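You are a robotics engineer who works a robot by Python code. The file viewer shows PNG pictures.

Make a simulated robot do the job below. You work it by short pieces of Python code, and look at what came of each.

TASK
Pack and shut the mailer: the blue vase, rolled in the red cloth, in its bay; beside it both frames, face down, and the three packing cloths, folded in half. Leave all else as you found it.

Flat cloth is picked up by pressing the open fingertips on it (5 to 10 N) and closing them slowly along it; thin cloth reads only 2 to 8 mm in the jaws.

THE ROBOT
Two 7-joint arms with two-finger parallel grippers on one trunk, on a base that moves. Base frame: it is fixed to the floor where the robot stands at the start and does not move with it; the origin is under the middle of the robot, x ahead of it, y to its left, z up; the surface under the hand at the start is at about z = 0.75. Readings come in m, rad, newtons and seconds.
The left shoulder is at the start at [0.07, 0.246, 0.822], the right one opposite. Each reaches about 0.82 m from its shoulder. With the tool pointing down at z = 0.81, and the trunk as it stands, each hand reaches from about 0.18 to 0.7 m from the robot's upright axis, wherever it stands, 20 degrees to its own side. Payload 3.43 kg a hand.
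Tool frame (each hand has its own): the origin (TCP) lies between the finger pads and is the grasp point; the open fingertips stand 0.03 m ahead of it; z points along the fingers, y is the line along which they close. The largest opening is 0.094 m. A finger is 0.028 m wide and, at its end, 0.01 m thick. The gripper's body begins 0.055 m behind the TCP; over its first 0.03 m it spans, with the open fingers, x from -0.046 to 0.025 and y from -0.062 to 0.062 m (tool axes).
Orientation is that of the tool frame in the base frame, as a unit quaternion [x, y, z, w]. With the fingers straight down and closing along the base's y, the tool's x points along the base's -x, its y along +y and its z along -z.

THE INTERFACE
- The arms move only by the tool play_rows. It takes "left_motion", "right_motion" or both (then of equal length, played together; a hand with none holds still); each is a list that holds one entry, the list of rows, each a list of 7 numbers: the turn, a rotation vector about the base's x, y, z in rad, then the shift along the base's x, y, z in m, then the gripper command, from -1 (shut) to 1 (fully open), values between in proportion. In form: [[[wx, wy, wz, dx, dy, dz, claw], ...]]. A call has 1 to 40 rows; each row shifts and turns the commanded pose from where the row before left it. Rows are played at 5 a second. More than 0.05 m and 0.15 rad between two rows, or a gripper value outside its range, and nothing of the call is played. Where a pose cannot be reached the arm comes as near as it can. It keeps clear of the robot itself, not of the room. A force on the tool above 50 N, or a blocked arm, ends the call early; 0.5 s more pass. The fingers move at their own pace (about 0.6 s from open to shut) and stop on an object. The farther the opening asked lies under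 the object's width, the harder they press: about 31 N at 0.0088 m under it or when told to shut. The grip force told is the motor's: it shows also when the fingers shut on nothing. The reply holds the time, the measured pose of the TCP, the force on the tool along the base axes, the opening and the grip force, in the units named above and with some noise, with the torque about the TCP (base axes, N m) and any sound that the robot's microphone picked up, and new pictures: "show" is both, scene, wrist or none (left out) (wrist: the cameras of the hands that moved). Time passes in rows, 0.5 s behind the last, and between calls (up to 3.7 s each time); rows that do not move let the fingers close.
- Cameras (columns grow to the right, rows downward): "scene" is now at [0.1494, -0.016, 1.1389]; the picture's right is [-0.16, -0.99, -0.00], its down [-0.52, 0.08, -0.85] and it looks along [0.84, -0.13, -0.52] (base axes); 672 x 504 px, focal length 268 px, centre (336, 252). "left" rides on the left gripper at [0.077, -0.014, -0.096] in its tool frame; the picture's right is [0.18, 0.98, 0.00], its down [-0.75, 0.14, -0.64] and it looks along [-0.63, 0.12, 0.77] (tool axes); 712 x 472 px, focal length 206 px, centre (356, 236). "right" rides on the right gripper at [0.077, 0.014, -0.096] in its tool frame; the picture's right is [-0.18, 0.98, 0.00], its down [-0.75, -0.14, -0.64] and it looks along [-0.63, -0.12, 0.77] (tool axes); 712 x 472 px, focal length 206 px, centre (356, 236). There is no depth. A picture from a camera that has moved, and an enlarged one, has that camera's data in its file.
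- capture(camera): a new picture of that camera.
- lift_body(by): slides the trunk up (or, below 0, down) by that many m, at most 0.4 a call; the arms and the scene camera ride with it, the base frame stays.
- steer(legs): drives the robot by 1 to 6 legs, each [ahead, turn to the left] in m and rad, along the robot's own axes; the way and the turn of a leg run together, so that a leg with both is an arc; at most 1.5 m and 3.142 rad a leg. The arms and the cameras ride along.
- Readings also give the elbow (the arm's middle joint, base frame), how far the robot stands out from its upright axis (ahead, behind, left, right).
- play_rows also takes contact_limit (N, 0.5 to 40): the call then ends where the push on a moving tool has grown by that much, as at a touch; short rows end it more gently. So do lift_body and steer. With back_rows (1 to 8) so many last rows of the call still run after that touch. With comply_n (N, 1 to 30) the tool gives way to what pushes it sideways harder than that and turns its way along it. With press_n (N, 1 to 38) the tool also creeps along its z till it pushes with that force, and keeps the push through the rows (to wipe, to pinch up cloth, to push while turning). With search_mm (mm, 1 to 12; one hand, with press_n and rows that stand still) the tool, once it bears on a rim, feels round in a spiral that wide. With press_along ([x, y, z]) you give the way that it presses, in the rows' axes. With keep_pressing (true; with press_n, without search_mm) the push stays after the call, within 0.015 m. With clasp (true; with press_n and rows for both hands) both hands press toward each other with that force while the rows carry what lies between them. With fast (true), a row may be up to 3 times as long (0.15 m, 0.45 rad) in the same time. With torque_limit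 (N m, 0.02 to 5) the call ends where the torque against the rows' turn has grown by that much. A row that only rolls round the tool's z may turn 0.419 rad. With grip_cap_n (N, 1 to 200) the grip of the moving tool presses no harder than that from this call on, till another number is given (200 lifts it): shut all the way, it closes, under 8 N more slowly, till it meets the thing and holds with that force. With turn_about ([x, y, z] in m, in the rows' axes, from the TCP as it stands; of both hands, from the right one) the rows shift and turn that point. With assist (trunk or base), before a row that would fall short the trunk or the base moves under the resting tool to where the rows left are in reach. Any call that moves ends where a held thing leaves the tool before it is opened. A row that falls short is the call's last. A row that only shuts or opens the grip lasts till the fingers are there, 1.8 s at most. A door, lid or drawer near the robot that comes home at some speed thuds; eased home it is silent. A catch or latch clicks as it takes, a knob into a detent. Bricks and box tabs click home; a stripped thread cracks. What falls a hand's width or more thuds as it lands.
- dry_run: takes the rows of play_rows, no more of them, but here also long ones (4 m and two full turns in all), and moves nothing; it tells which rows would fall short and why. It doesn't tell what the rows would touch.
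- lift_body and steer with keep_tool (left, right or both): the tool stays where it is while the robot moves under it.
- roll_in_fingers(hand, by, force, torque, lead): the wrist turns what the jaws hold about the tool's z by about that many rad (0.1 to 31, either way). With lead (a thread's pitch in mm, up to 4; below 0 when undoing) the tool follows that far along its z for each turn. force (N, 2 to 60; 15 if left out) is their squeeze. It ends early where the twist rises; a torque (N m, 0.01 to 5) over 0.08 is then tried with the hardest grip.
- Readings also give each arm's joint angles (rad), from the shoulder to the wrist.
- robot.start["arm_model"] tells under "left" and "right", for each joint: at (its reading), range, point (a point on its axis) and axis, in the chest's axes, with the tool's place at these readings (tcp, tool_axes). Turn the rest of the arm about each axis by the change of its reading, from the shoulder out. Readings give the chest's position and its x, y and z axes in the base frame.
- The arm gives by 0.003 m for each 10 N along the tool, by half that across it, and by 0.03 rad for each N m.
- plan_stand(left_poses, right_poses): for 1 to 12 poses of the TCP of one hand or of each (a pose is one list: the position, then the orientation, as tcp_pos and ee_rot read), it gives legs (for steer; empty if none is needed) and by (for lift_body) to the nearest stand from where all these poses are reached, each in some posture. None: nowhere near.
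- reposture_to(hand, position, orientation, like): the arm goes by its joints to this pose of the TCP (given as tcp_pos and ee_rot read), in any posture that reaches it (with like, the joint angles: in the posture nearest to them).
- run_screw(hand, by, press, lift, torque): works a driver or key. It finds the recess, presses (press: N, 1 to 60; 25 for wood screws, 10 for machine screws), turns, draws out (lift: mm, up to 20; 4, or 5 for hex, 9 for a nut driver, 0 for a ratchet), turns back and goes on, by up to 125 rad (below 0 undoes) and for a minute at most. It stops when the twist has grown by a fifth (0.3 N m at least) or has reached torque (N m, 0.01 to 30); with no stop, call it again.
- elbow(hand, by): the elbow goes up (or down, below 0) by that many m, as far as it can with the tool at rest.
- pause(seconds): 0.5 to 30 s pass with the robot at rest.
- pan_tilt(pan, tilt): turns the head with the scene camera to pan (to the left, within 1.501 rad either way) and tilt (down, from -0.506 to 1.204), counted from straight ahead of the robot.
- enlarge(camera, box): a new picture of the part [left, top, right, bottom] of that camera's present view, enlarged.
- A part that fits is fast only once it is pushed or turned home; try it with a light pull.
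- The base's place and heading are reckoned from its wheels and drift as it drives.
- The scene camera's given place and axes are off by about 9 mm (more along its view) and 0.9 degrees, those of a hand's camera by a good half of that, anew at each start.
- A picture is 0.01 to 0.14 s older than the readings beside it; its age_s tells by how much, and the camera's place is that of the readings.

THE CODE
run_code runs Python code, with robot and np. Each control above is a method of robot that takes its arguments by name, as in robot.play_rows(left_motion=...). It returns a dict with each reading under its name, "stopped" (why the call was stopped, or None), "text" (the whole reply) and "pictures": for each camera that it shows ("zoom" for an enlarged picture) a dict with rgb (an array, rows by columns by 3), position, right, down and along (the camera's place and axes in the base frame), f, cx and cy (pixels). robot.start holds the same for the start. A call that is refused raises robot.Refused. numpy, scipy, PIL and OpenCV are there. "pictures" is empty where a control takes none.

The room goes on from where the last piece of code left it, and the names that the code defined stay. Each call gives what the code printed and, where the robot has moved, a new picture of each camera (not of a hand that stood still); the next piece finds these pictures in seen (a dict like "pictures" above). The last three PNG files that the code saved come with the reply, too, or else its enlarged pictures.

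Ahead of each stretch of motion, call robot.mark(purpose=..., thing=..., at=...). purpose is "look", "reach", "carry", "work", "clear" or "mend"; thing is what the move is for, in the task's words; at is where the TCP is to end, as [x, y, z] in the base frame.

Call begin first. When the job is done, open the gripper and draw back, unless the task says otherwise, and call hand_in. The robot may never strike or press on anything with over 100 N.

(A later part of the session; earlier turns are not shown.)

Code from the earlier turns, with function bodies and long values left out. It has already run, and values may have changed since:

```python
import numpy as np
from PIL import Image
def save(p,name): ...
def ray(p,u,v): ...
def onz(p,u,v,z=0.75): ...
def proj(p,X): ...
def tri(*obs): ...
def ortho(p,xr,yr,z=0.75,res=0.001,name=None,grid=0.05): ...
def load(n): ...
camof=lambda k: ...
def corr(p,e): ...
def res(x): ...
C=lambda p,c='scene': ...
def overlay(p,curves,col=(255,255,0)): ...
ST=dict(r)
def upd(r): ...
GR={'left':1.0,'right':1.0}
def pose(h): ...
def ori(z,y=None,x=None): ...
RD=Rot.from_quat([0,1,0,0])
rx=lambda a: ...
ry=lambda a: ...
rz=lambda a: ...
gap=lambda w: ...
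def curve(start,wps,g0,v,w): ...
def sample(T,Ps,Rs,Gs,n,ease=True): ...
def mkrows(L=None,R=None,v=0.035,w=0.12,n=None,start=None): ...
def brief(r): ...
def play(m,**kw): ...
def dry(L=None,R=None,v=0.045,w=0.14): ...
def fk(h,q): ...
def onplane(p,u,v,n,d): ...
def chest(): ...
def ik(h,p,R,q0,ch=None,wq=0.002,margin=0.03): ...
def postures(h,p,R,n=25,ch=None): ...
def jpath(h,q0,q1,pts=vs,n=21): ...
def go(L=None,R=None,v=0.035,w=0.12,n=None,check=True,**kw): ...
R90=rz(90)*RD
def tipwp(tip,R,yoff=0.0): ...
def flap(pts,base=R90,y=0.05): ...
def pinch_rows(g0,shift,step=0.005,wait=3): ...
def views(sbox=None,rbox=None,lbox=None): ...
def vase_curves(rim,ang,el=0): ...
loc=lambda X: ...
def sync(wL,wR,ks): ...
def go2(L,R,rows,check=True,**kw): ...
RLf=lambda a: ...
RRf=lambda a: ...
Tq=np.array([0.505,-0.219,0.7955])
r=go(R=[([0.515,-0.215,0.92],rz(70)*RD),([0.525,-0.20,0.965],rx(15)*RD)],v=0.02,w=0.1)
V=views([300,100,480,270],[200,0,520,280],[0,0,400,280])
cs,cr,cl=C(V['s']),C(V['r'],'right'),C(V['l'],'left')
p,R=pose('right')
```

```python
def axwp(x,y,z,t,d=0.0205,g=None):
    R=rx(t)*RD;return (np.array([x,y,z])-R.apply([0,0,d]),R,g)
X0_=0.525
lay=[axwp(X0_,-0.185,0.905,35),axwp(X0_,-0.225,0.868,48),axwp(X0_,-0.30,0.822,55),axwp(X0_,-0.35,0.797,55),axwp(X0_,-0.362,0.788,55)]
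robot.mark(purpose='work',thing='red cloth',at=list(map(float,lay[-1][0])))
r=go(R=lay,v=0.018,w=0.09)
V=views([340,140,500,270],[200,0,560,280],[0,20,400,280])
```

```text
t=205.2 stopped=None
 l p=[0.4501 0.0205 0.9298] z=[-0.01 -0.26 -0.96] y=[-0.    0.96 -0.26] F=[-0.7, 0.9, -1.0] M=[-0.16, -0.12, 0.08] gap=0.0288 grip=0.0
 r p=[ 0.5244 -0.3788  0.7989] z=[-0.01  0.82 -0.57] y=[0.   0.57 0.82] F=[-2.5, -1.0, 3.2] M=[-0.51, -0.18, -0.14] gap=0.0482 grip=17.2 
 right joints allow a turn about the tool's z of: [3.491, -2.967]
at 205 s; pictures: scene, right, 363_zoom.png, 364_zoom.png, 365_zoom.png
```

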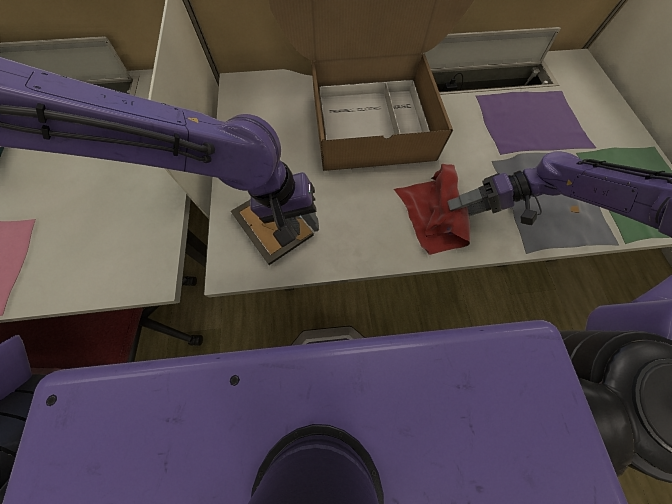

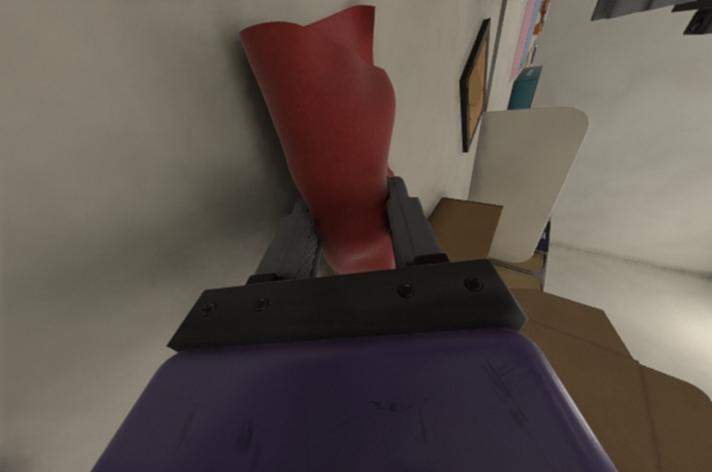

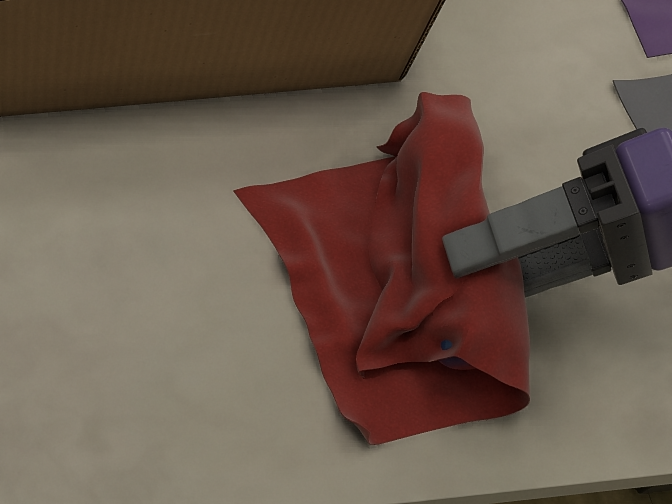

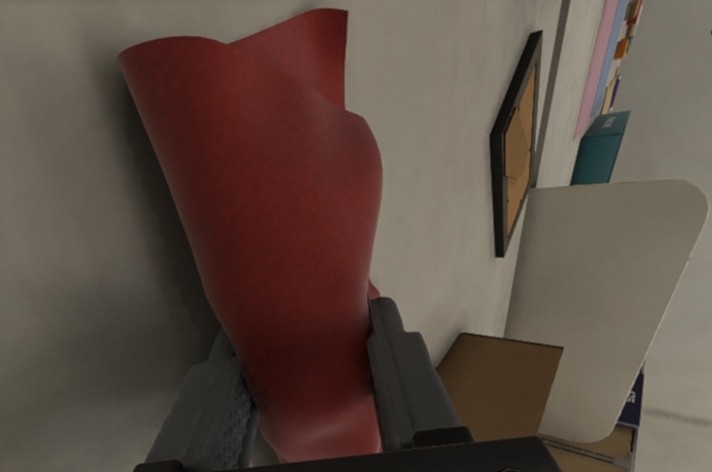

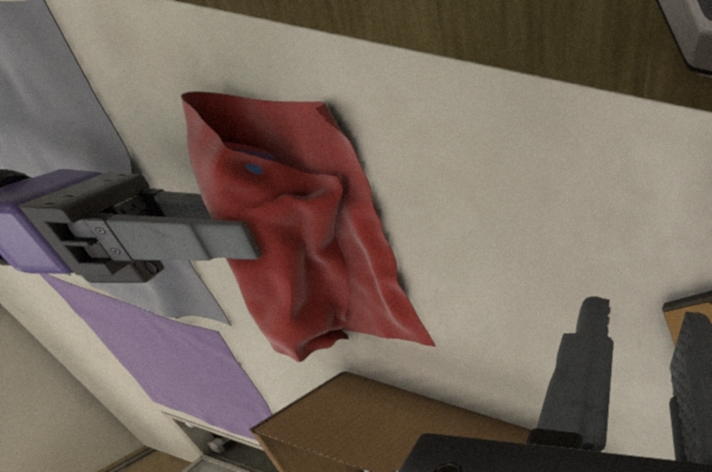

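```python
Rr=0.027
roll1=[axwp(X0_,-0.362+Rr*np.radians(55-t),z,t) for t,z in[(40,0.7815),(20,0.7795),(0,0.7795),(-15,0.780),(-32,0.782)]]
robot.mark(purpose='work',thing='blue vase',at=list(map(float,roll1[-1][0])))
r=go(R=roll1,v=0.018,w=0.09)
V=views([340,140,500,270],[200,0,560,280],[0,20,400,280])
```

```text
t=209.4 stopped=None
 l p=[0.4499 0.0206 0.93  ] z=[-0.   -0.26 -0.96] y=[-0.    0.96 -0.26] F=[-0.5, 0.8, -0.8] M=[-0.15, -0.11, 0.06] gap=0.0288 grip=0.0
 r p=[ 0.525  -0.3102  0.7997] z=[ 0.   -0.53 -0.85] y=[-0.    0.85 -0.53] F=[-2.9, -0.5, 1.6] M=[0.2, -0.22, 0.28] gap=0.0483 grip=17.1 
 right joints allow a turn about the tool's z of: [1.92, -4.712]
at 209 s; pictures: scene, right, 369_zoom.png, 370_zoom.png, 371_zoom.png
```

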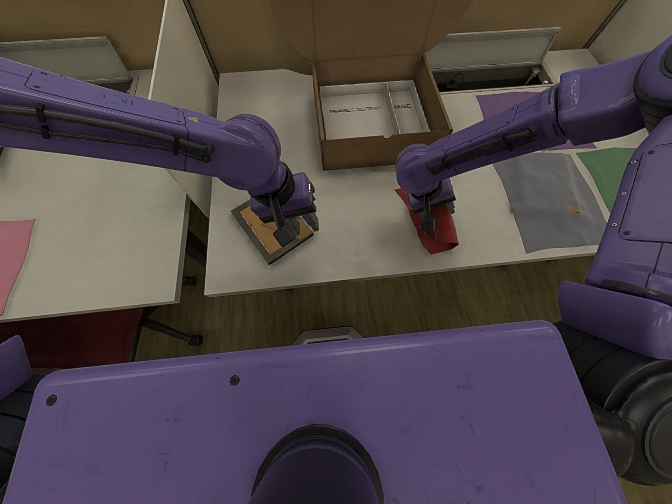

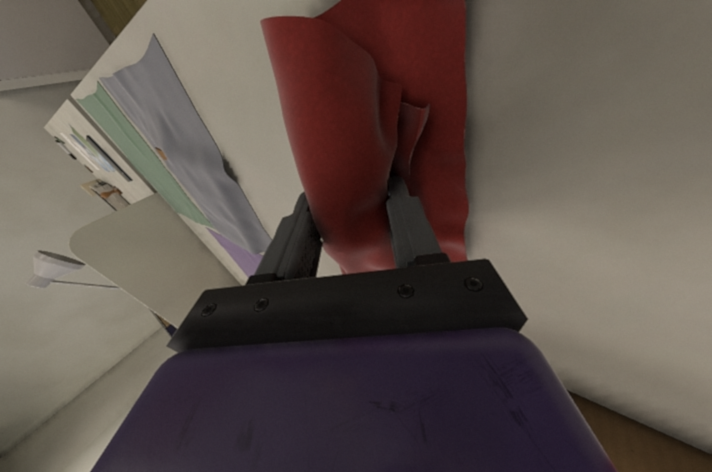

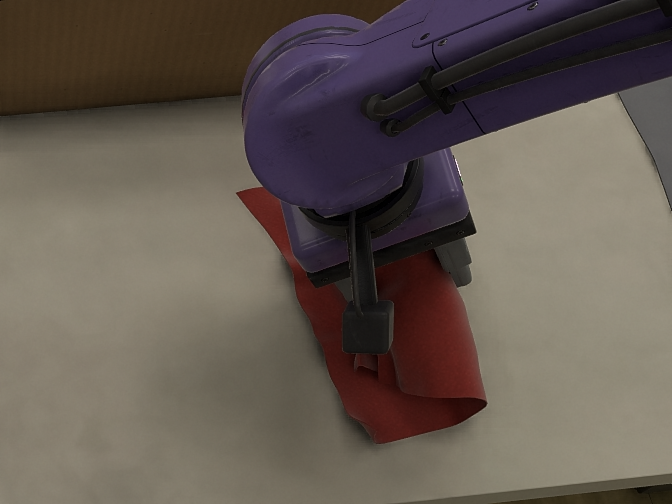

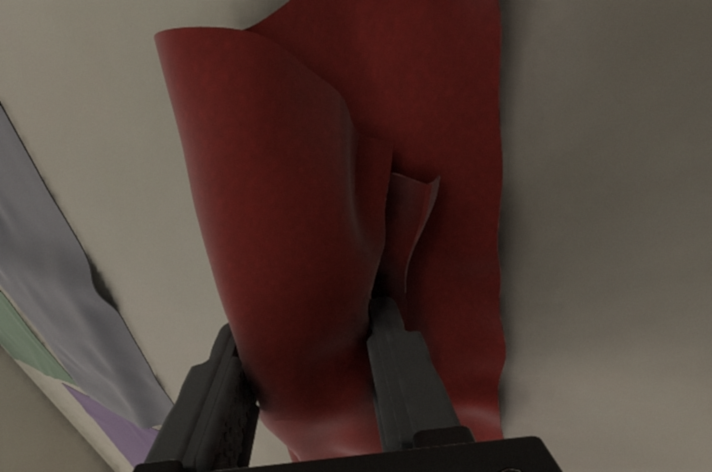

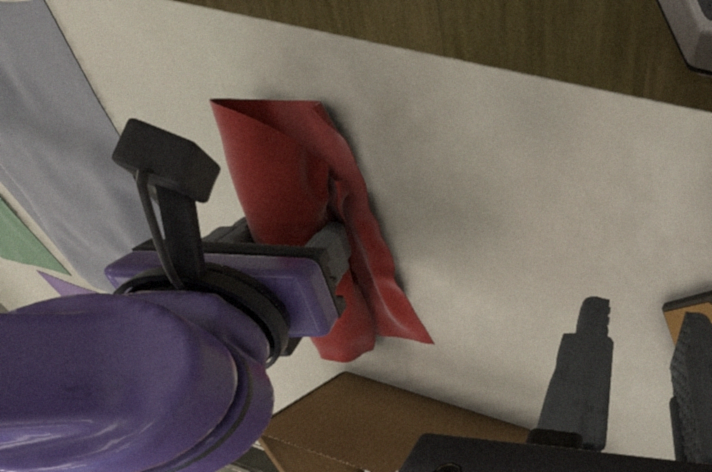

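```python
ya=-0.362+Rr*np.radians(87)
sw=[axwp(X0_,ya,0.782,-29,0.023,gap(0.056)),axwp(X0_,ya,0.780,-12,0.032,gap(0.074)),axwp(X0_,ya,0.779,18,0.032,gap(0.076)),axwp(X0_,ya,0.7795,32,0.024,gap(0.064))]
r=go(R=sw,v=0.008,w=0.11)
V=views([340,140,500,270],[200,0,560,280],[0,20,400,280])
```

```text
t=212.5 stopped=None
 l p=[0.4499 0.0204 0.9299] z=[-0.   -0.26 -0.96] y=[-0.    0.96 -0.26] F=[-0.7, 0.9, -0.9] M=[-0.16, -0.13, 0.07] gap=0.0288 grip=0.1
 r p=[ 0.5253 -0.3342  0.8004] z=[ 0.01  0.53 -0.85] y=[0.   0.85 0.53] F=[-2.8, -1.5, 4.8] M=[-0.25, -0.32, -0.11] gap=0.0633 grip=0.2 
 right joints allow a turn about the tool's z of: [3.84, -3.316]
at 213 s; pictures: scene, right, 375_zoom.png, 376_zoom.png, 377_zoom.png
```

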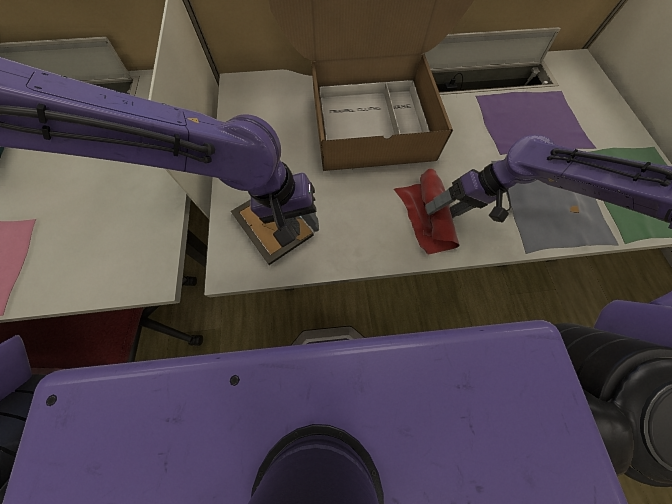

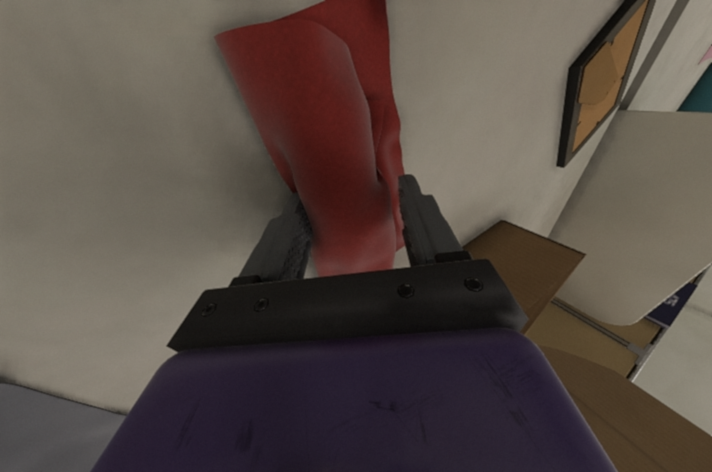

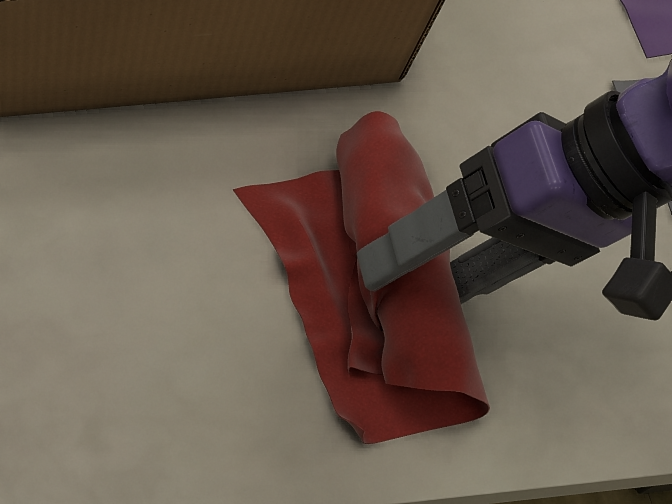

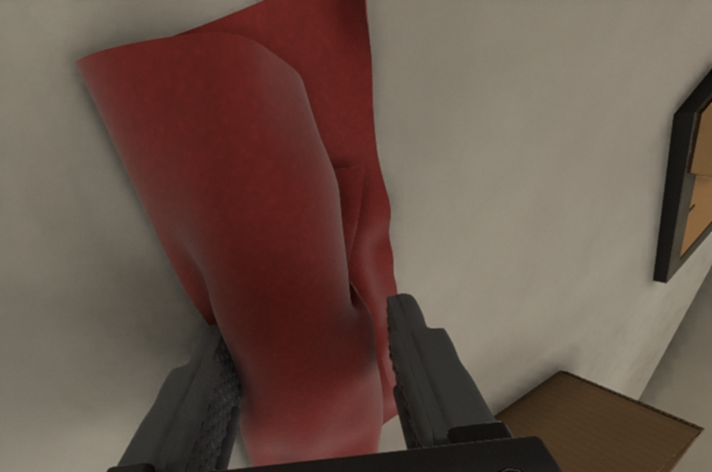

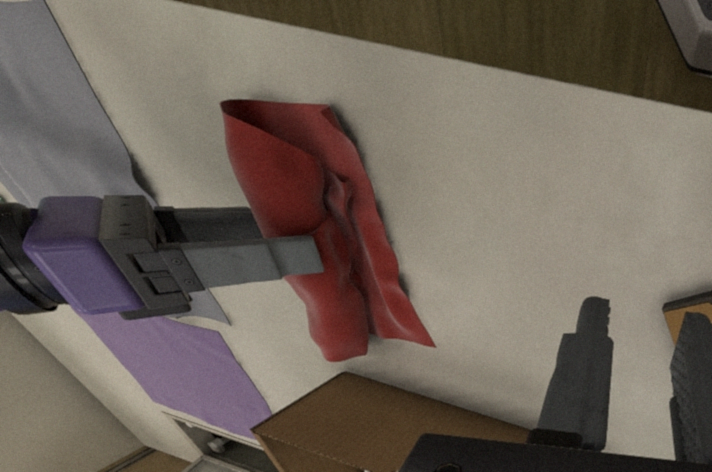

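```python
ya=ya-0.004
r=go(R=[axwp(X0_,ya,0.779,33,0.0215,gap(0.056))],v=0.008,w=0.05)
r=play({'right_motion':[[[0,0,0,0,0,0,-1]]]},grip_cap_n=22)
assert r['right_finger_gap']>0.046
roll2=[axwp(X0_,ya+Rr*np.radians(33-t),z,t,0.0215) for t,z in[(15,0.7795),(0,0.780),(-18,0.781),(-36,0.783)]]
robot.mark(purpose='work',thing='blue vase',at=list(map(float,roll2[-1][0])))
r=go(R=roll2,v=0.018,w=0.1)
V=views([340,140,500,270],[200,0,560,280],[0,20,400,280])
```

```text
t=213.4 stopped=None
 l p=[0.4499 0.0206 0.9299] z=[-0.   -0.26 -0.96] y=[-0.    0.96 -0.26] F=[-0.8, 0.7, -0.6] M=[-0.13, -0.14, 0.08] gap=0.0288 grip=0.2
 r p=[ 0.5247 -0.3361  0.7969] z=[-0.    0.54 -0.84] y=[-0.    0.84  0.54] F=[-2.4, -0.8, 4.1] M=[-0.22, -0.27, -0.06] gap=0.0560 grip=0.1 
 right joints allow a turn about the tool's z of: [3.84, -3.316]
t=214.3 stopped=None
 l p=[0.4499 0.0206 0.9299] z=[-0.01 -0.26 -0.96] y=[-0.    0.96 -0.26] F=[-1.1, 0.4, -0.7] M=[-0.09, -0.18, 0.08] gap=0.0288 grip=0.1
 r p=[ 0.5249 -0.3366  0.7972] z=[-0.01  0.54 -0.84] y=[-0.    0.84  0.54] F=[-2.7, -1.2, 5.0] M=[-0.19, -0.31, -0.09] gap=0.0486 grip=18.8 
 right joints allow a turn about the tool's z of: [3.84, -3.316]
t=217.9 stopped=None
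 l p=[0.4501 0.0206 0.9298] z=[-0.01 -0.26 -0.96] y=[-0.    0.96 -0.26] F=[-0.9, 0.4, -1.3] M=[-0.09, -0.16, 0.08] gap=0.0288 grip=0.0
 r p=[ 0.5253 -0.2799  0.7995] z=[ 0.   -0.59 -0.81] y=[ 0.01  0.81 -0.59] F=[-2.6, -0.3, 0.4] M=[0.19, -0.2, 0.29] gap=0.0482 grip=17.6 
 right joints allow a turn about the tool's z of: [1.745, -4.887]
at 218 s; pictures: scene, right, 384_zoom.png, 385_zoom.png, 386_zoom.png
```

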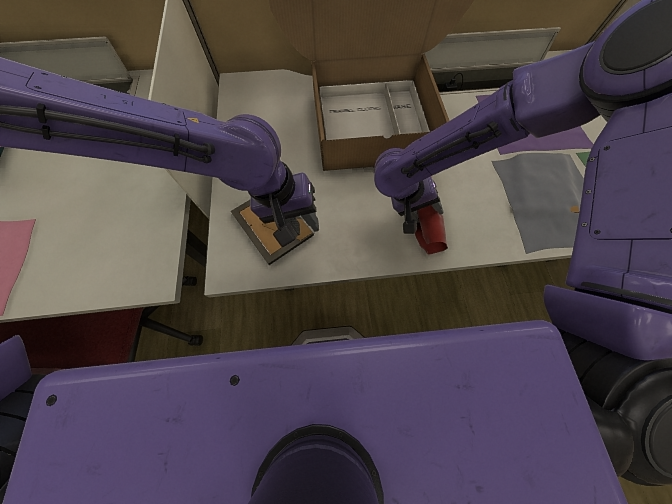

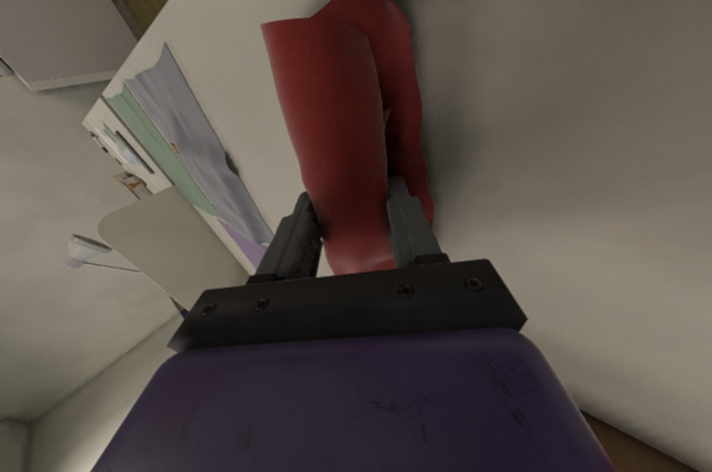

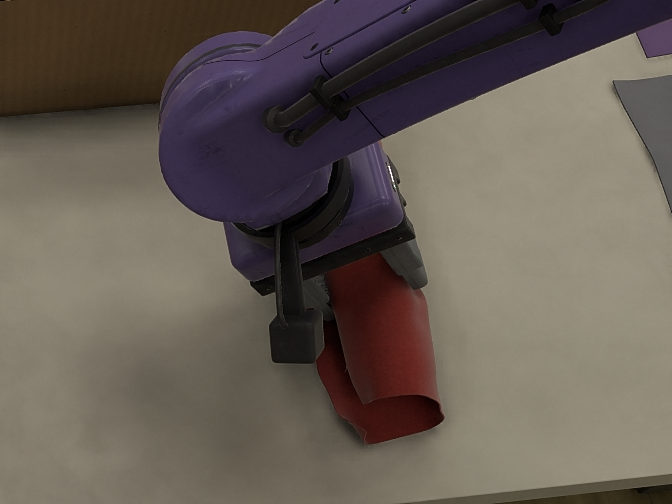

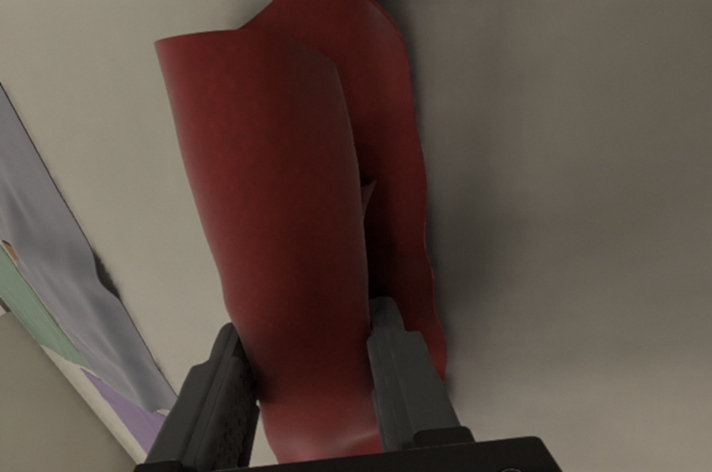

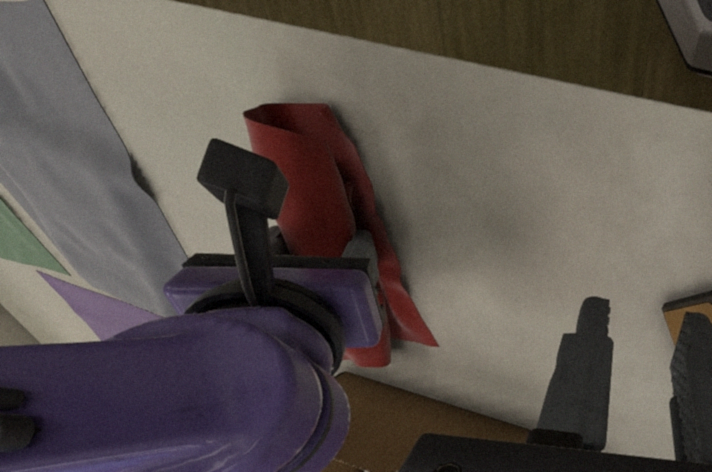

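```python
import inspect
sc=robot.capture(camera='scene')['pictures']['scene']
Image.fromarray(np.asarray(sc['rgb']).astype(np.uint8)).save('s.png')
V=views(sbox=[300,150,520,330],rbox=[200,100,560,400])
Image.fromarray(np.asarray(V['s']['rgb']).astype(np.uint8)).save('sz.png')
Image.fromarray(np.asarray(V['r']['rgb']).astype(np.uint8)).save('rz.png')
```

```text
at 218 s; pictures: s.png, sz.png, rz.png
```

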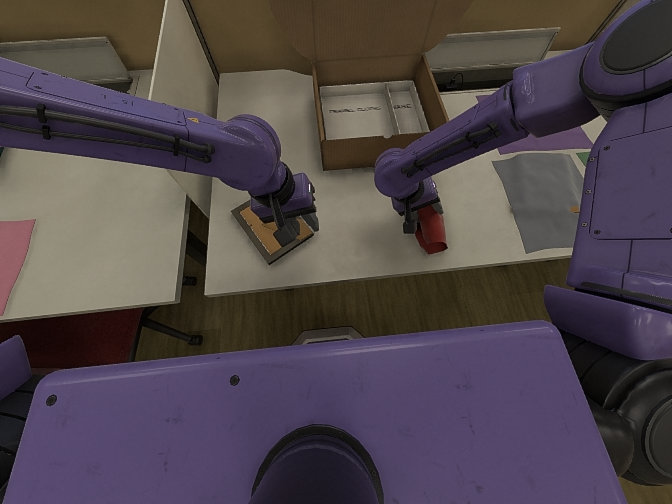

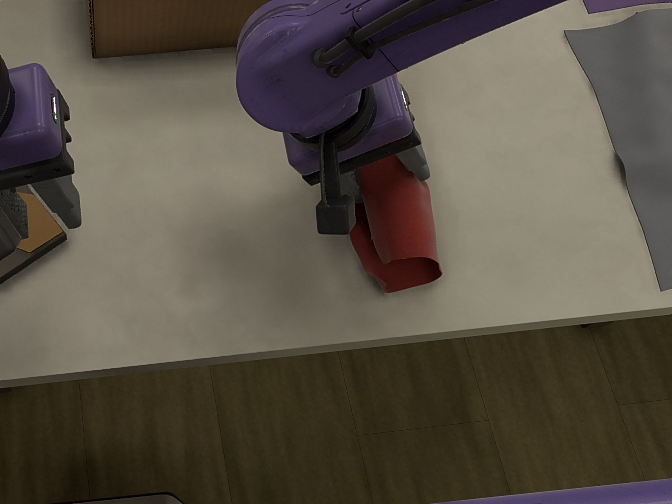

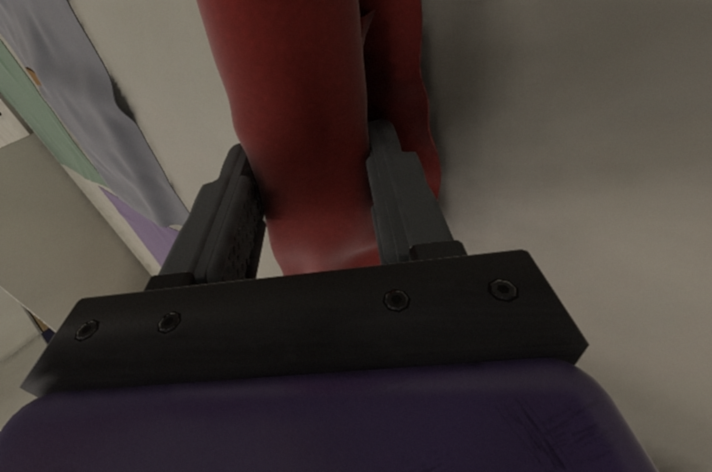

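```python
lp=robot.capture(camera='left')['pictures']['left']
Image.fromarray(np.asarray(lp['rgb']).astype(np.uint8)).save('l.png')
print(proj(C(lp,'left'),np.array([[0.42,-0.29,0.76],[0.65,-0.29,0.76],[0.53,-0.24,0.75]])))
print(X0_,Rr,GR)
```

```text
[[170.0008  72.4243]
 [214.963  215.9526]
 [227.7441 162.3486]]
0.525 0.027 {'left': -0.4042553191489362, 'right': -1.0}
at 218 s; pictures: l.png
```

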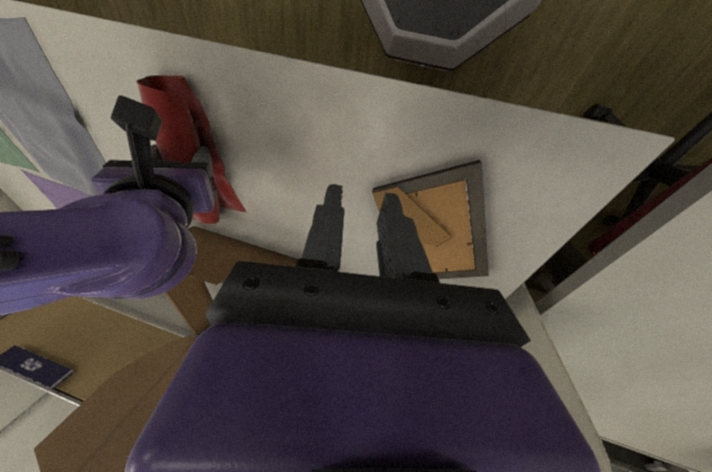

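```python
p,R=pose('right');ax=p+R.apply([0,0,0.0215]);print(ax);ya=ax[1]
sw=[axwp(X0_,ya,0.782,-29,0.023,gap(0.056)),axwp(X0_,ya,0.780,-12,0.032,gap(0.074)),axwp(X0_,ya,0.779,18,0.032,gap(0.076)),axwp(X0_,ya,0.7795,32,0.024,gap(0.064))]
robot.mark(purpose='work',thing='blue vase in the red cloth',at=list(map(float,sw[-1][0])))
r=go(R=sw,v=0.015,w=0.13)
V=views(sbox=[360,160,500,280],rbox=[200,60,560,360],lbox=[110,50,290,250])
for k in V: Image.fromarray(np.asarray(V[k]['rgb']).astype(np.uint8)).save(k+'z.png')
```

```text
[ 0.5253 -0.2925  0.7821]
t=220.6 stopped=None
 l p=[0.4499 0.0205 0.9299] z=[-0.   -0.26 -0.96] y=[-0.    0.96 -0.26] F=[-0.3, 0.8, -0.9] M=[-0.14, -0.08, 0.06] gap=0.0288 grip=0.1
 r p=[ 0.5251 -0.3054  0.8009] z=[-0.    0.53 -0.85] y=[-0.    0.85  0.53] F=[-3.2, -1.5, 4.9] M=[-0.24, -0.36, -0.12] gap=0.0635 grip=0.1 
 right joints allow a turn about the tool's z of: [3.84, -3.491]
at 221 s; pictures: scene, right, sz.png, rz.png, lz.png
```

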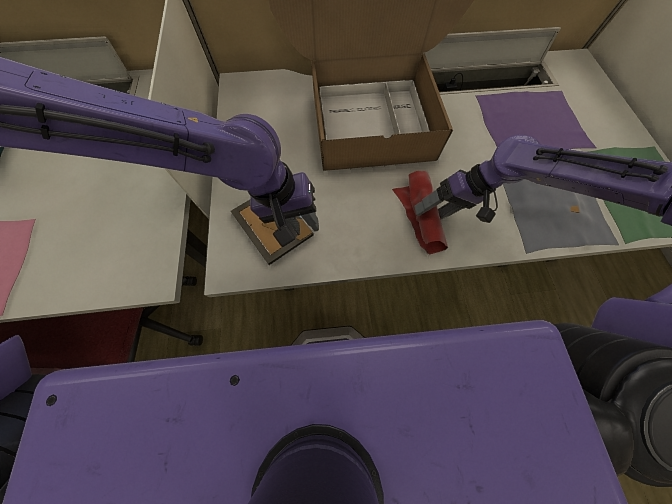

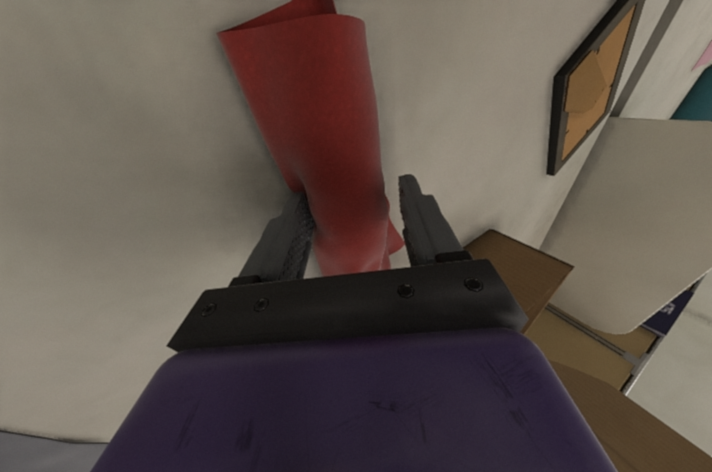

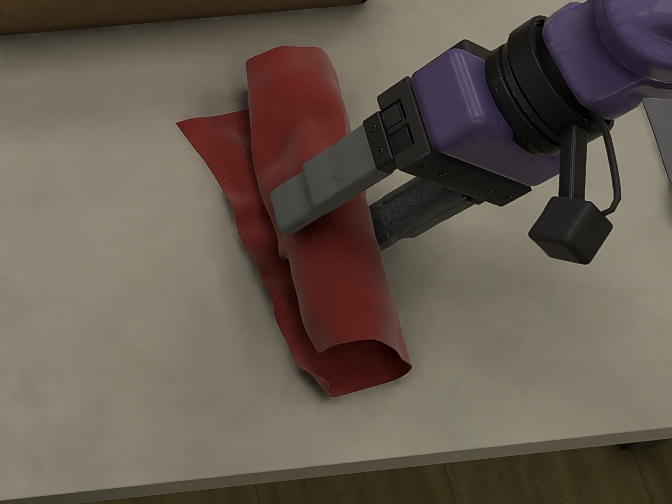

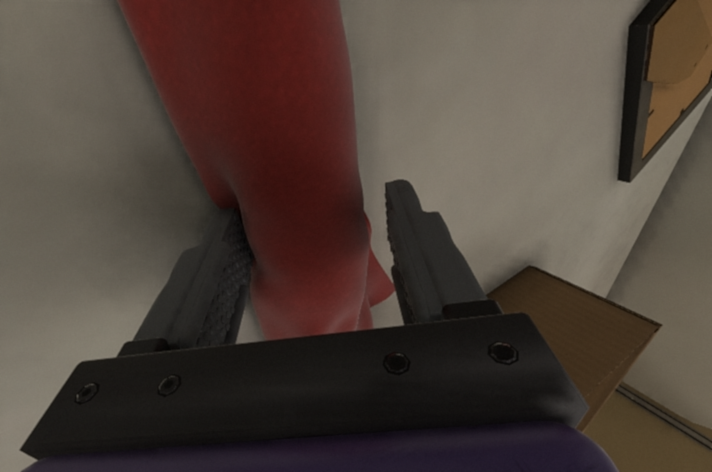

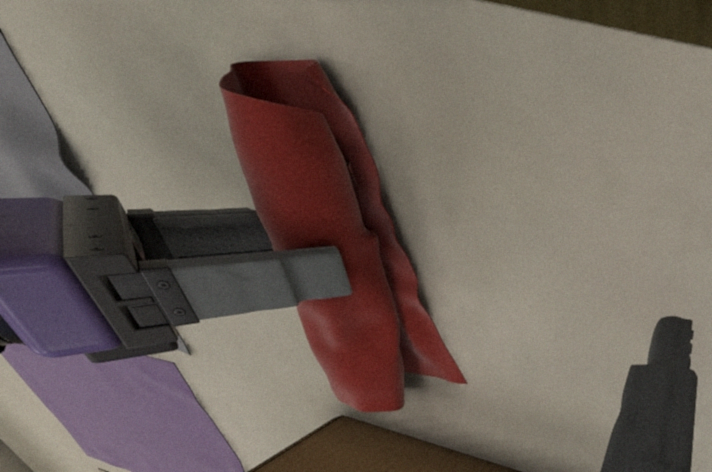

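```python
def sil(p,u,v,x):
    o,d=ray(p,u,v);return o[1:],d[1:]/np.linalg.norm(d[1:]),o+d*((0.78-o[2])/d[2])
pr=C(V['r'],'right');pl=C(V['l'],'left');ps=C(V['s'])
obs=[(pr,233,185,-1),(pr,360,190,1),(pl,272,250,-1),(pl,378,240,1),(ps,370,210,-1),(ps,280,250,1)]
A=[];b=[]
for p_,u,v,s in obs:
    o,d,q=sil(p_,u,v,0);n=np.array([-d[1],d[0]]);n*=np.sign(n[0])
    print(q.round(3),n.round(2));A.append([n[0],n[1],s]);b.append(n@o)
print(np.linalg.lstsq(np.array(A),np.array(b),rcond=None))
```

```text
[ 0.491 -0.322  0.78 ] [0.98 0.21]
[ 0.514 -0.269  0.78 ] [0.82 0.57]
[ 0.534 -0.331  0.78 ] [ 0.57 -0.82]
[ 0.505 -0.24   0.78 ] [ 0.68 -0.73]
[ 0.528 -0.319  0.78 ] [ 0.89 -0.45]
[ 0.506 -0.258  0.78 ] [ 0.93 -0.38]
(array([-0.2932,  0.7697,  0.0277]), array([0.]), np.int32(3), array([2.4652, 2.1146, 1.2047]))
at 221 s; pictures: none, as the robot has not moved
```

```python
ya=-0.2965
robot.mark(purpose='work',thing='blue vase in the red cloth',at=list(map(float,axwp(X0_,ya+Rr*np.radians(69),0.782,-36,0.0215)[0])))
r=go(R=[axwp(X0_,ya,0.779,33,0.0215,gap(0.056))],n=2,check=False)
r=play({'right_motion':[[[0,0,0,0,0,0,-1]]*2]},grip_cap_n=22)
if 0.044<r['right_finger_gap']<0.054:
    r=go(R=[axwp(X0_,ya+Rr*np.radians(33-t),z,t,0.0215,-1) for t,z in((15,0.7795),(-5,0.7805),(-22,0.7815),(-36,0.782))],v=0.015,w=0.11)
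V=views(sbox=[360,160,500,280],rbox=[200,20,560,320],lbox=[110,50,290,250])
for k in V: Image.fromarray(np.asarray(V[k]['rgb']).astype(np.uint8)).save(k+'z.png')
```

```text
t=221.3 stopped=None
 l p=[0.4498 0.0206 0.9299] z=[-0.   -0.26 -0.96] y=[-0.    0.96 -0.26] F=[-0.3, 0.9, -1.1] M=[-0.16, -0.09, 0.06] gap=0.0288 grip=0.1
 r p=[ 0.5246 -0.3085  0.7968] z=[ 0.    0.54 -0.84] y=[0.   0.84 0.54] F=[-2.9, -1.0, 6.0] M=[-0.27, -0.31, -0.1] gap=0.0555 grip=0.0 
 right joints allow a turn about the tool's z of: [3.84, -3.491]
t=222.5 stopped=None
 l p=[0.4497 0.0206 0.9299] z=[-0.   -0.26 -0.96] y=[-0.    0.96 -0.26] F=[-0.1, 0.7, -1.3] M=[-0.14, -0.06, 0.05] gap=0.0288 grip=0.0
 r p=[ 0.5248 -0.3082  0.797 ] z=[ 0.    0.54 -0.84] y=[0.   0.84 0.54] F=[-2.8, -2.0, 6.9] M=[-0.19, -0.29, -0.09] gap=0.0488 grip=18.3 
 right joints allow a turn about the tool's z of: [3.84, -3.491]
t=225.6 stopped=None
 l p=[0.4501 0.0205 0.9299] z=[-0.01 -0.26 -0.96] y=[-0.    0.96 -0.26] F=[-0.1, 0.8, -1.2] M=[-0.15, -0.05, 0.05] gap=0.0288 grip=0.1
 r p=[ 0.5249 -0.2508  0.7987] z=[ 0.   -0.59 -0.81] y=[-0.    0.81 -0.59] F=[-2.8, -0.7, -0.2] M=[0.19, -0.24, 0.31] gap=0.0482 grip=18.8 
 right joints allow a turn about the tool's z of: [1.745, -5.061]
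at 226 s; pictures: scene, right, sz.png, rz.png, lz.png
```

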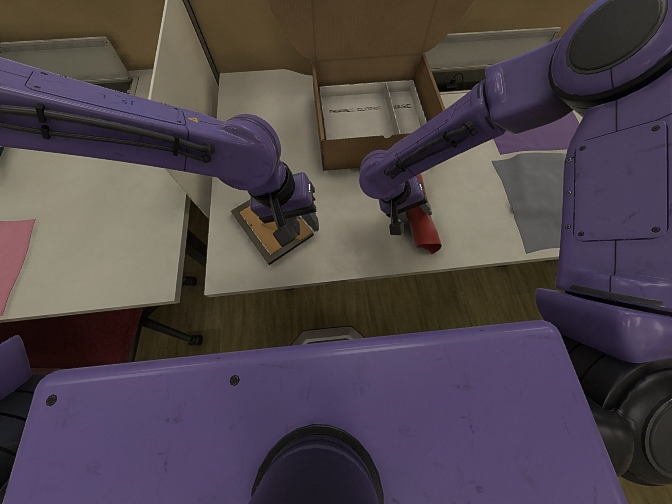

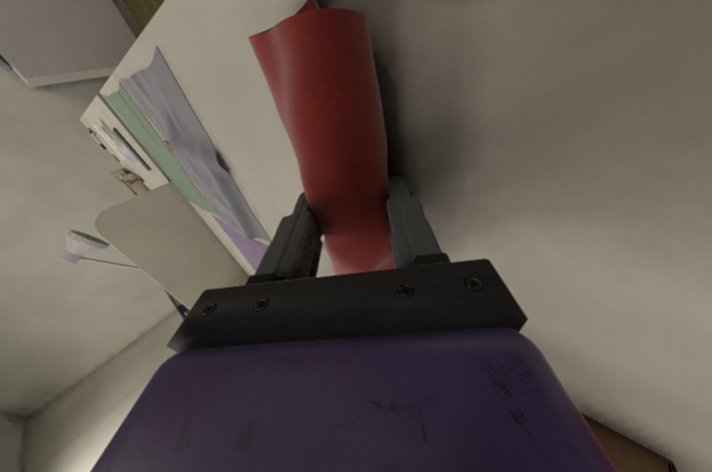

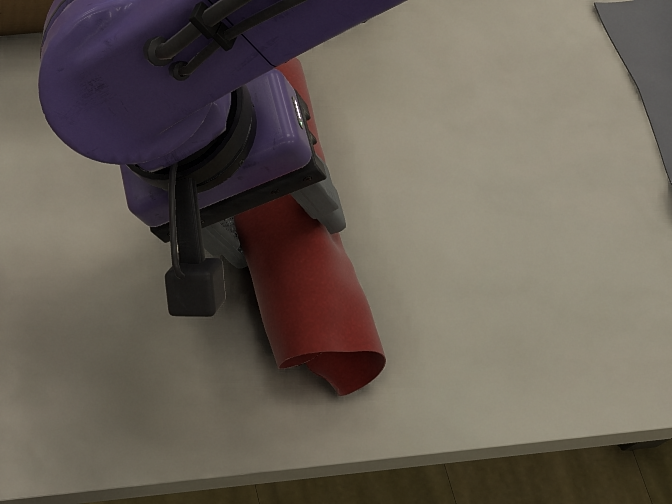

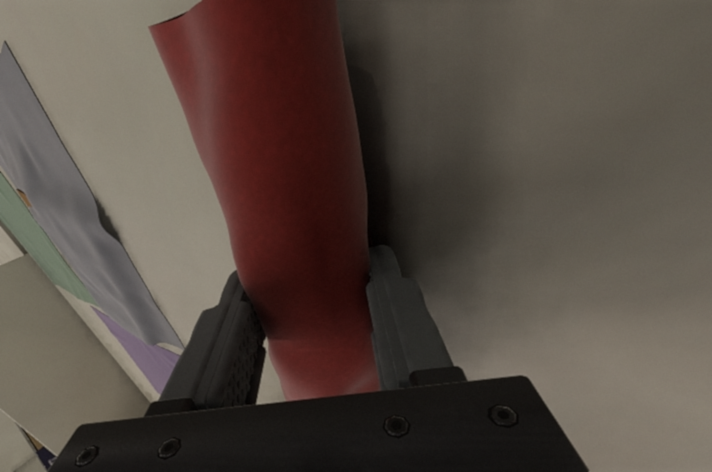

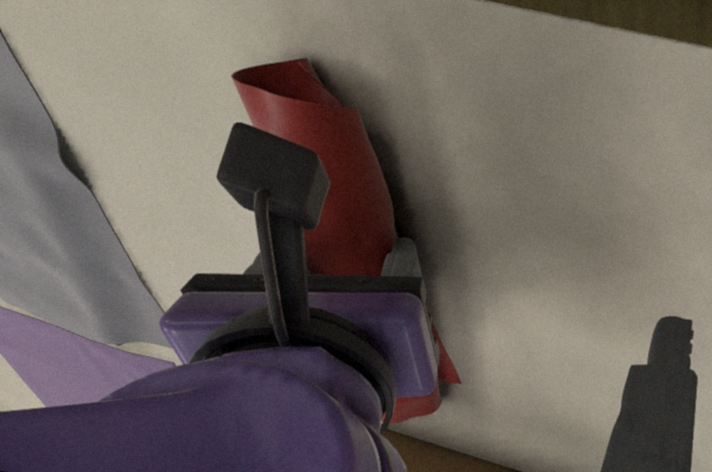

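```python
s0=robot.start['pictures']['scene']
Image.fromarray(np.asarray(s0['rgb']).astype(np.uint8)).resize((1344,1008),Image.BICUBIC).save('a.png')
im=ortho(C(s0),(0.2,1.0),(-1.2,0.6),z=0.0,res=0.002,grid=0.1)
im2=ortho(C(seen['scene']),(0.0,0.8),(-1.2,0.6),z=0.0,res=0.002,grid=0.1)
Image.fromarray((np.clip((np.vstack([im,im2])/255.)**0.6,0,1)*255).astype(np.uint8)).save('b.png')
import os;print(sorted(os.listdir('.')))
```

```text
['.link', '.mark', '.new', '.shown', 'a.png', 'a_left.png', 'a_right.png', 'b.png', 'l.png', 'lz.png', 'now.json', 'o0.png', 'o1.png', 'o2.png', 'pics', 'printed.txt', 'rz.png', 's.png', 'sz.png', 'z1.png', 'z2.png', 'z2_l.png', 'z2_r.png', 'z3.png', 'z_l.png', 'z_r.png', 'z_s.png']
at 226 s; pictures: a.png, b.png
```

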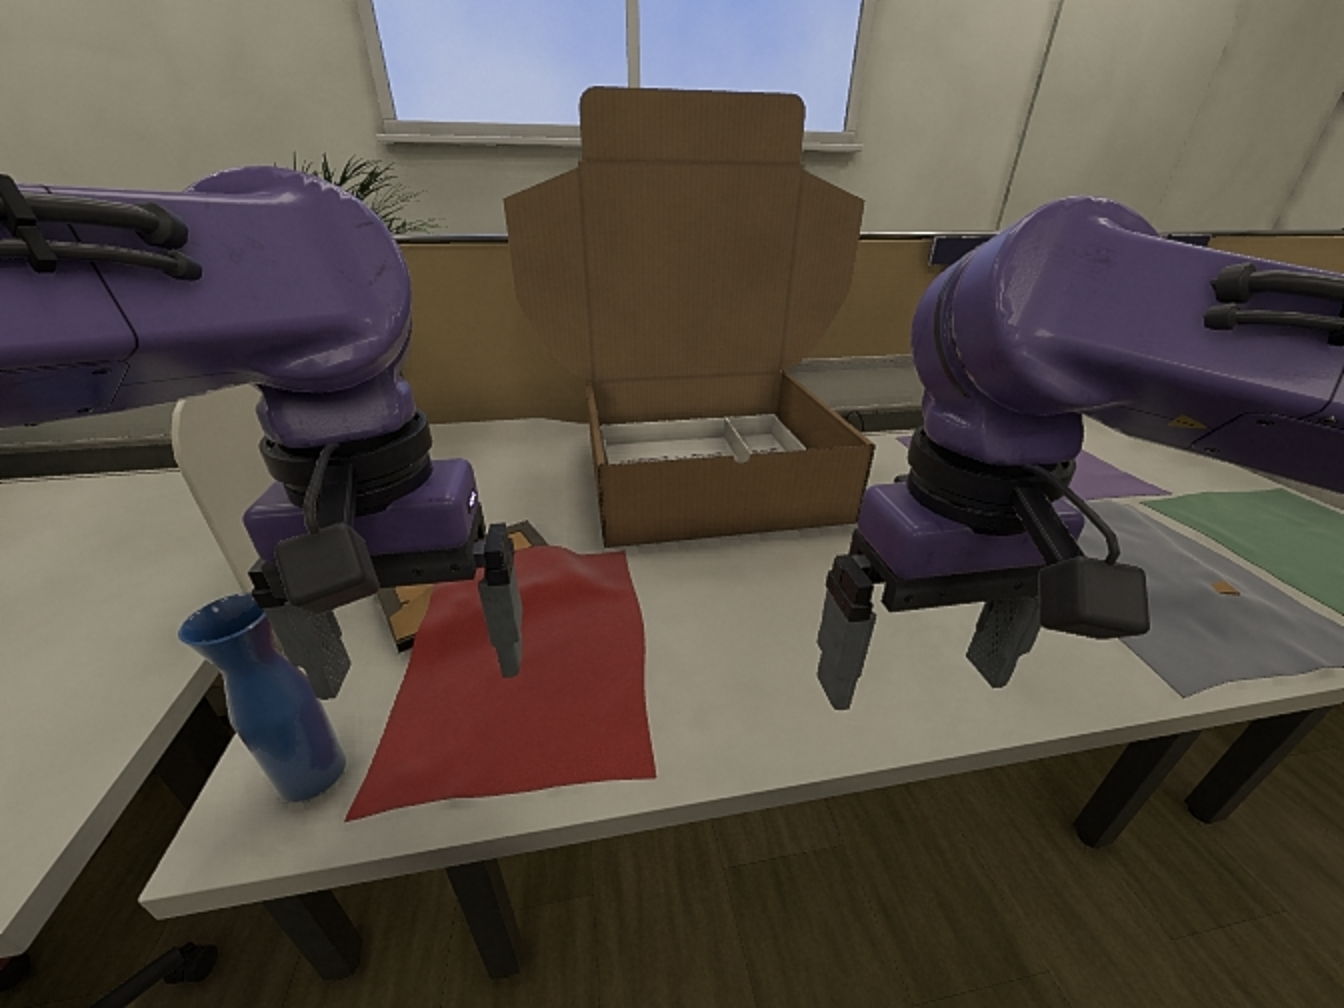

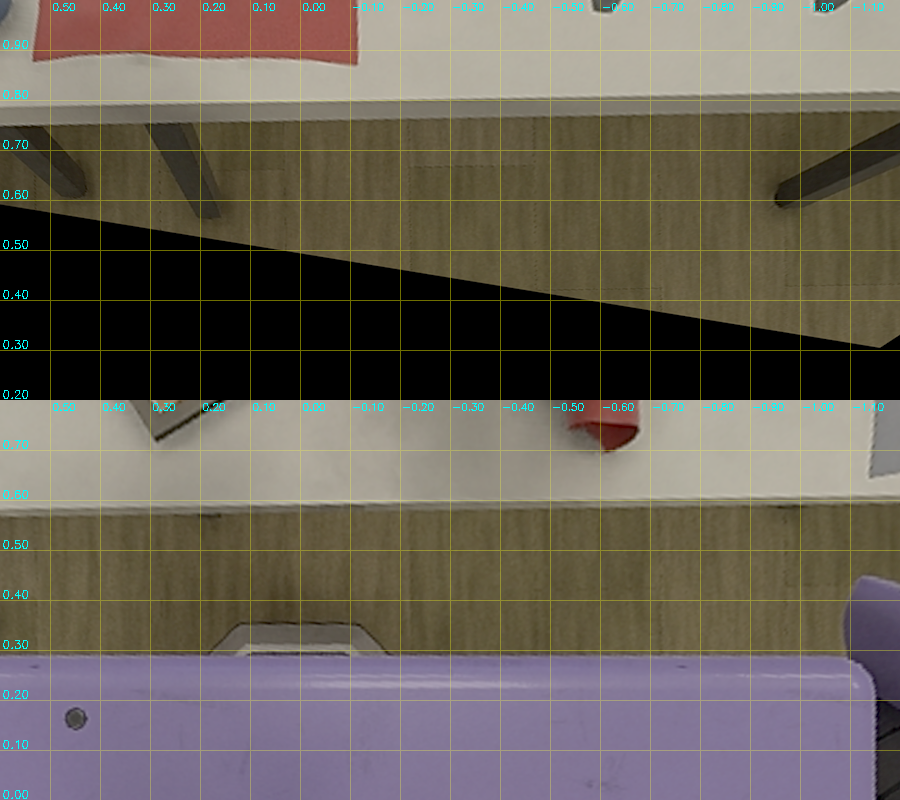

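```python
w1=axwp(0.53,-0.262,0.83,-33,0.0215,-1);w2=axwp(0.60,-0.255,0.96,-18,0.0215,-1)
robot.mark(purpose='carry',thing='blue vase rolled in the red cloth',at=[0.845,-0.303,0.803])
r=go(R=[w1,w2],v=0.022,w=0.08)
r=upd(robot.steer(legs=[[0.12,0]]));brief(r);print(ST['robot x, y, heading'])
sc=r['pictures']['scene']
print(proj(C(sc),np.array([[0.72,-0.255,0.96],[0.72,-0.04,0.86],[1.01,-0.37,0.86]])))
V=views(sbox=[300,80,560,330],lbox=[90,20,330,300])
for k in V: Image.fromarray(np.asarray(V[k]['rgb']).astype(np.uint8)).save(k+'z.png')
```

```text
t=228.5 stopped=None
 l p=[0.4502 0.0206 0.9298] z=[-0.01 -0.26 -0.96] y=[-0.    0.96 -0.26] F=[-0.5, 1.1, -0.9] M=[-0.19, -0.09, 0.05] gap=0.0288 grip=0.1
 r p=[ 0.6001 -0.2484  0.9801] z=[-0.   -0.31 -0.95] y=[-0.    0.95 -0.31] F=[-2.6, -0.9, -0.1] M=[0.19, -0.29, 0.19] gap=0.0482 grip=18.4 
 right joints allow a turn about the tool's z of: [2.443, -5.061]
t=229.9 stopped=None
 l p=[0.5677 0.019  0.9308] z=[-0.   -0.26 -0.96] y=[ 0.    0.96 -0.26] F=[-0.6, 0.8, -1.0] M=[-0.15, -0.08, 0.05] gap=0.0288 grip=0.1
 r p=[ 0.7168 -0.2504  0.9817] z=[ 0.   -0.31 -0.95] y=[ 0.    0.95 -0.31] F=[-2.7, -0.8, 0.3] M=[0.18, -0.26, 0.19] gap=0.0482 grip=18.2 
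 
[0.1985, -0.0043, -0.005]
[[429.1945 135.8312]
 [326.336  175.3483]
 [433.2579  83.2478]]
at 230 s; pictures: scene, right, left, sz.png, lz.png
```

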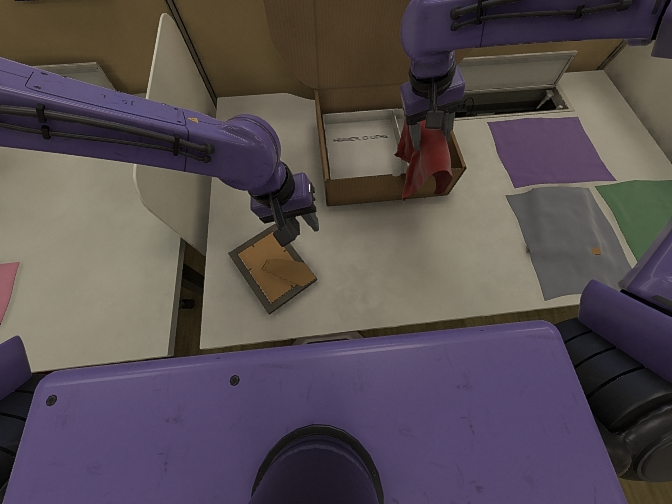

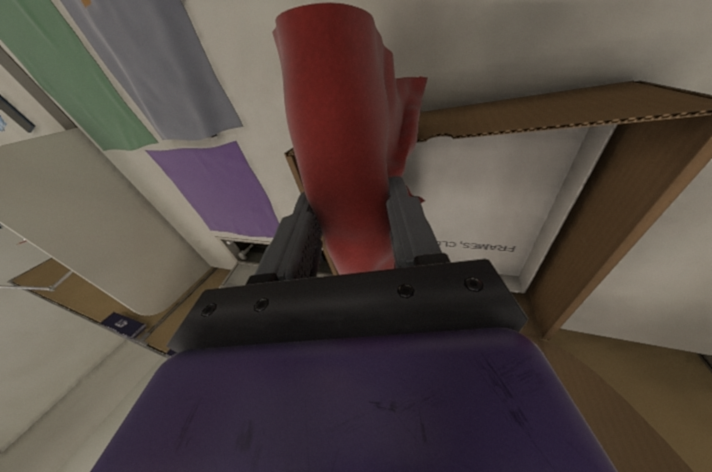

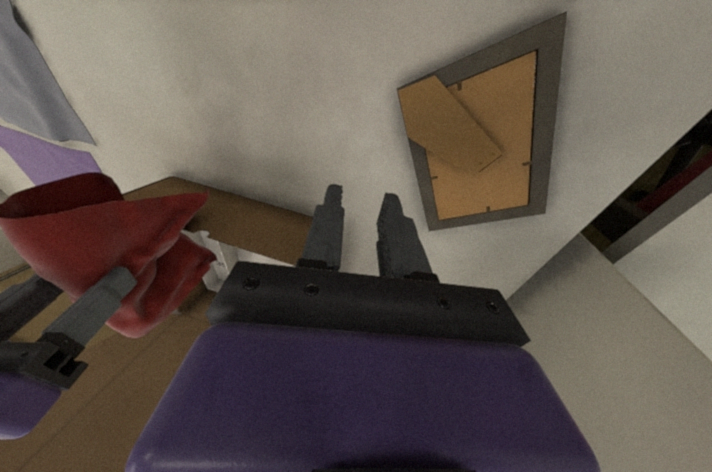

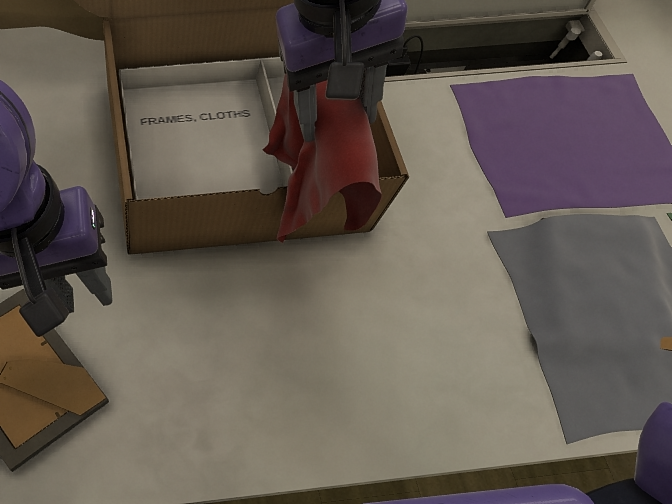

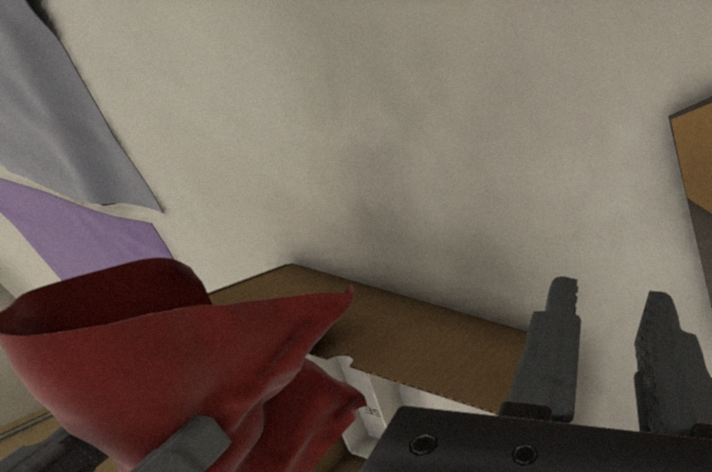

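```python
V=views(sbox=[375,95,495,215],rbox=[230,0,500,290],lbox=[0,150,250,350])
def sv(V,g=0.7):
    for k in V: Image.fromarray((np.clip((np.asarray(V[k]['rgb'])/255.)**g,0,1)*255).astype(np.uint8)).save(k+'z.png')
sv(V)
```

```text
at 231 s; pictures: sz.png, rz.png, lz.png
```

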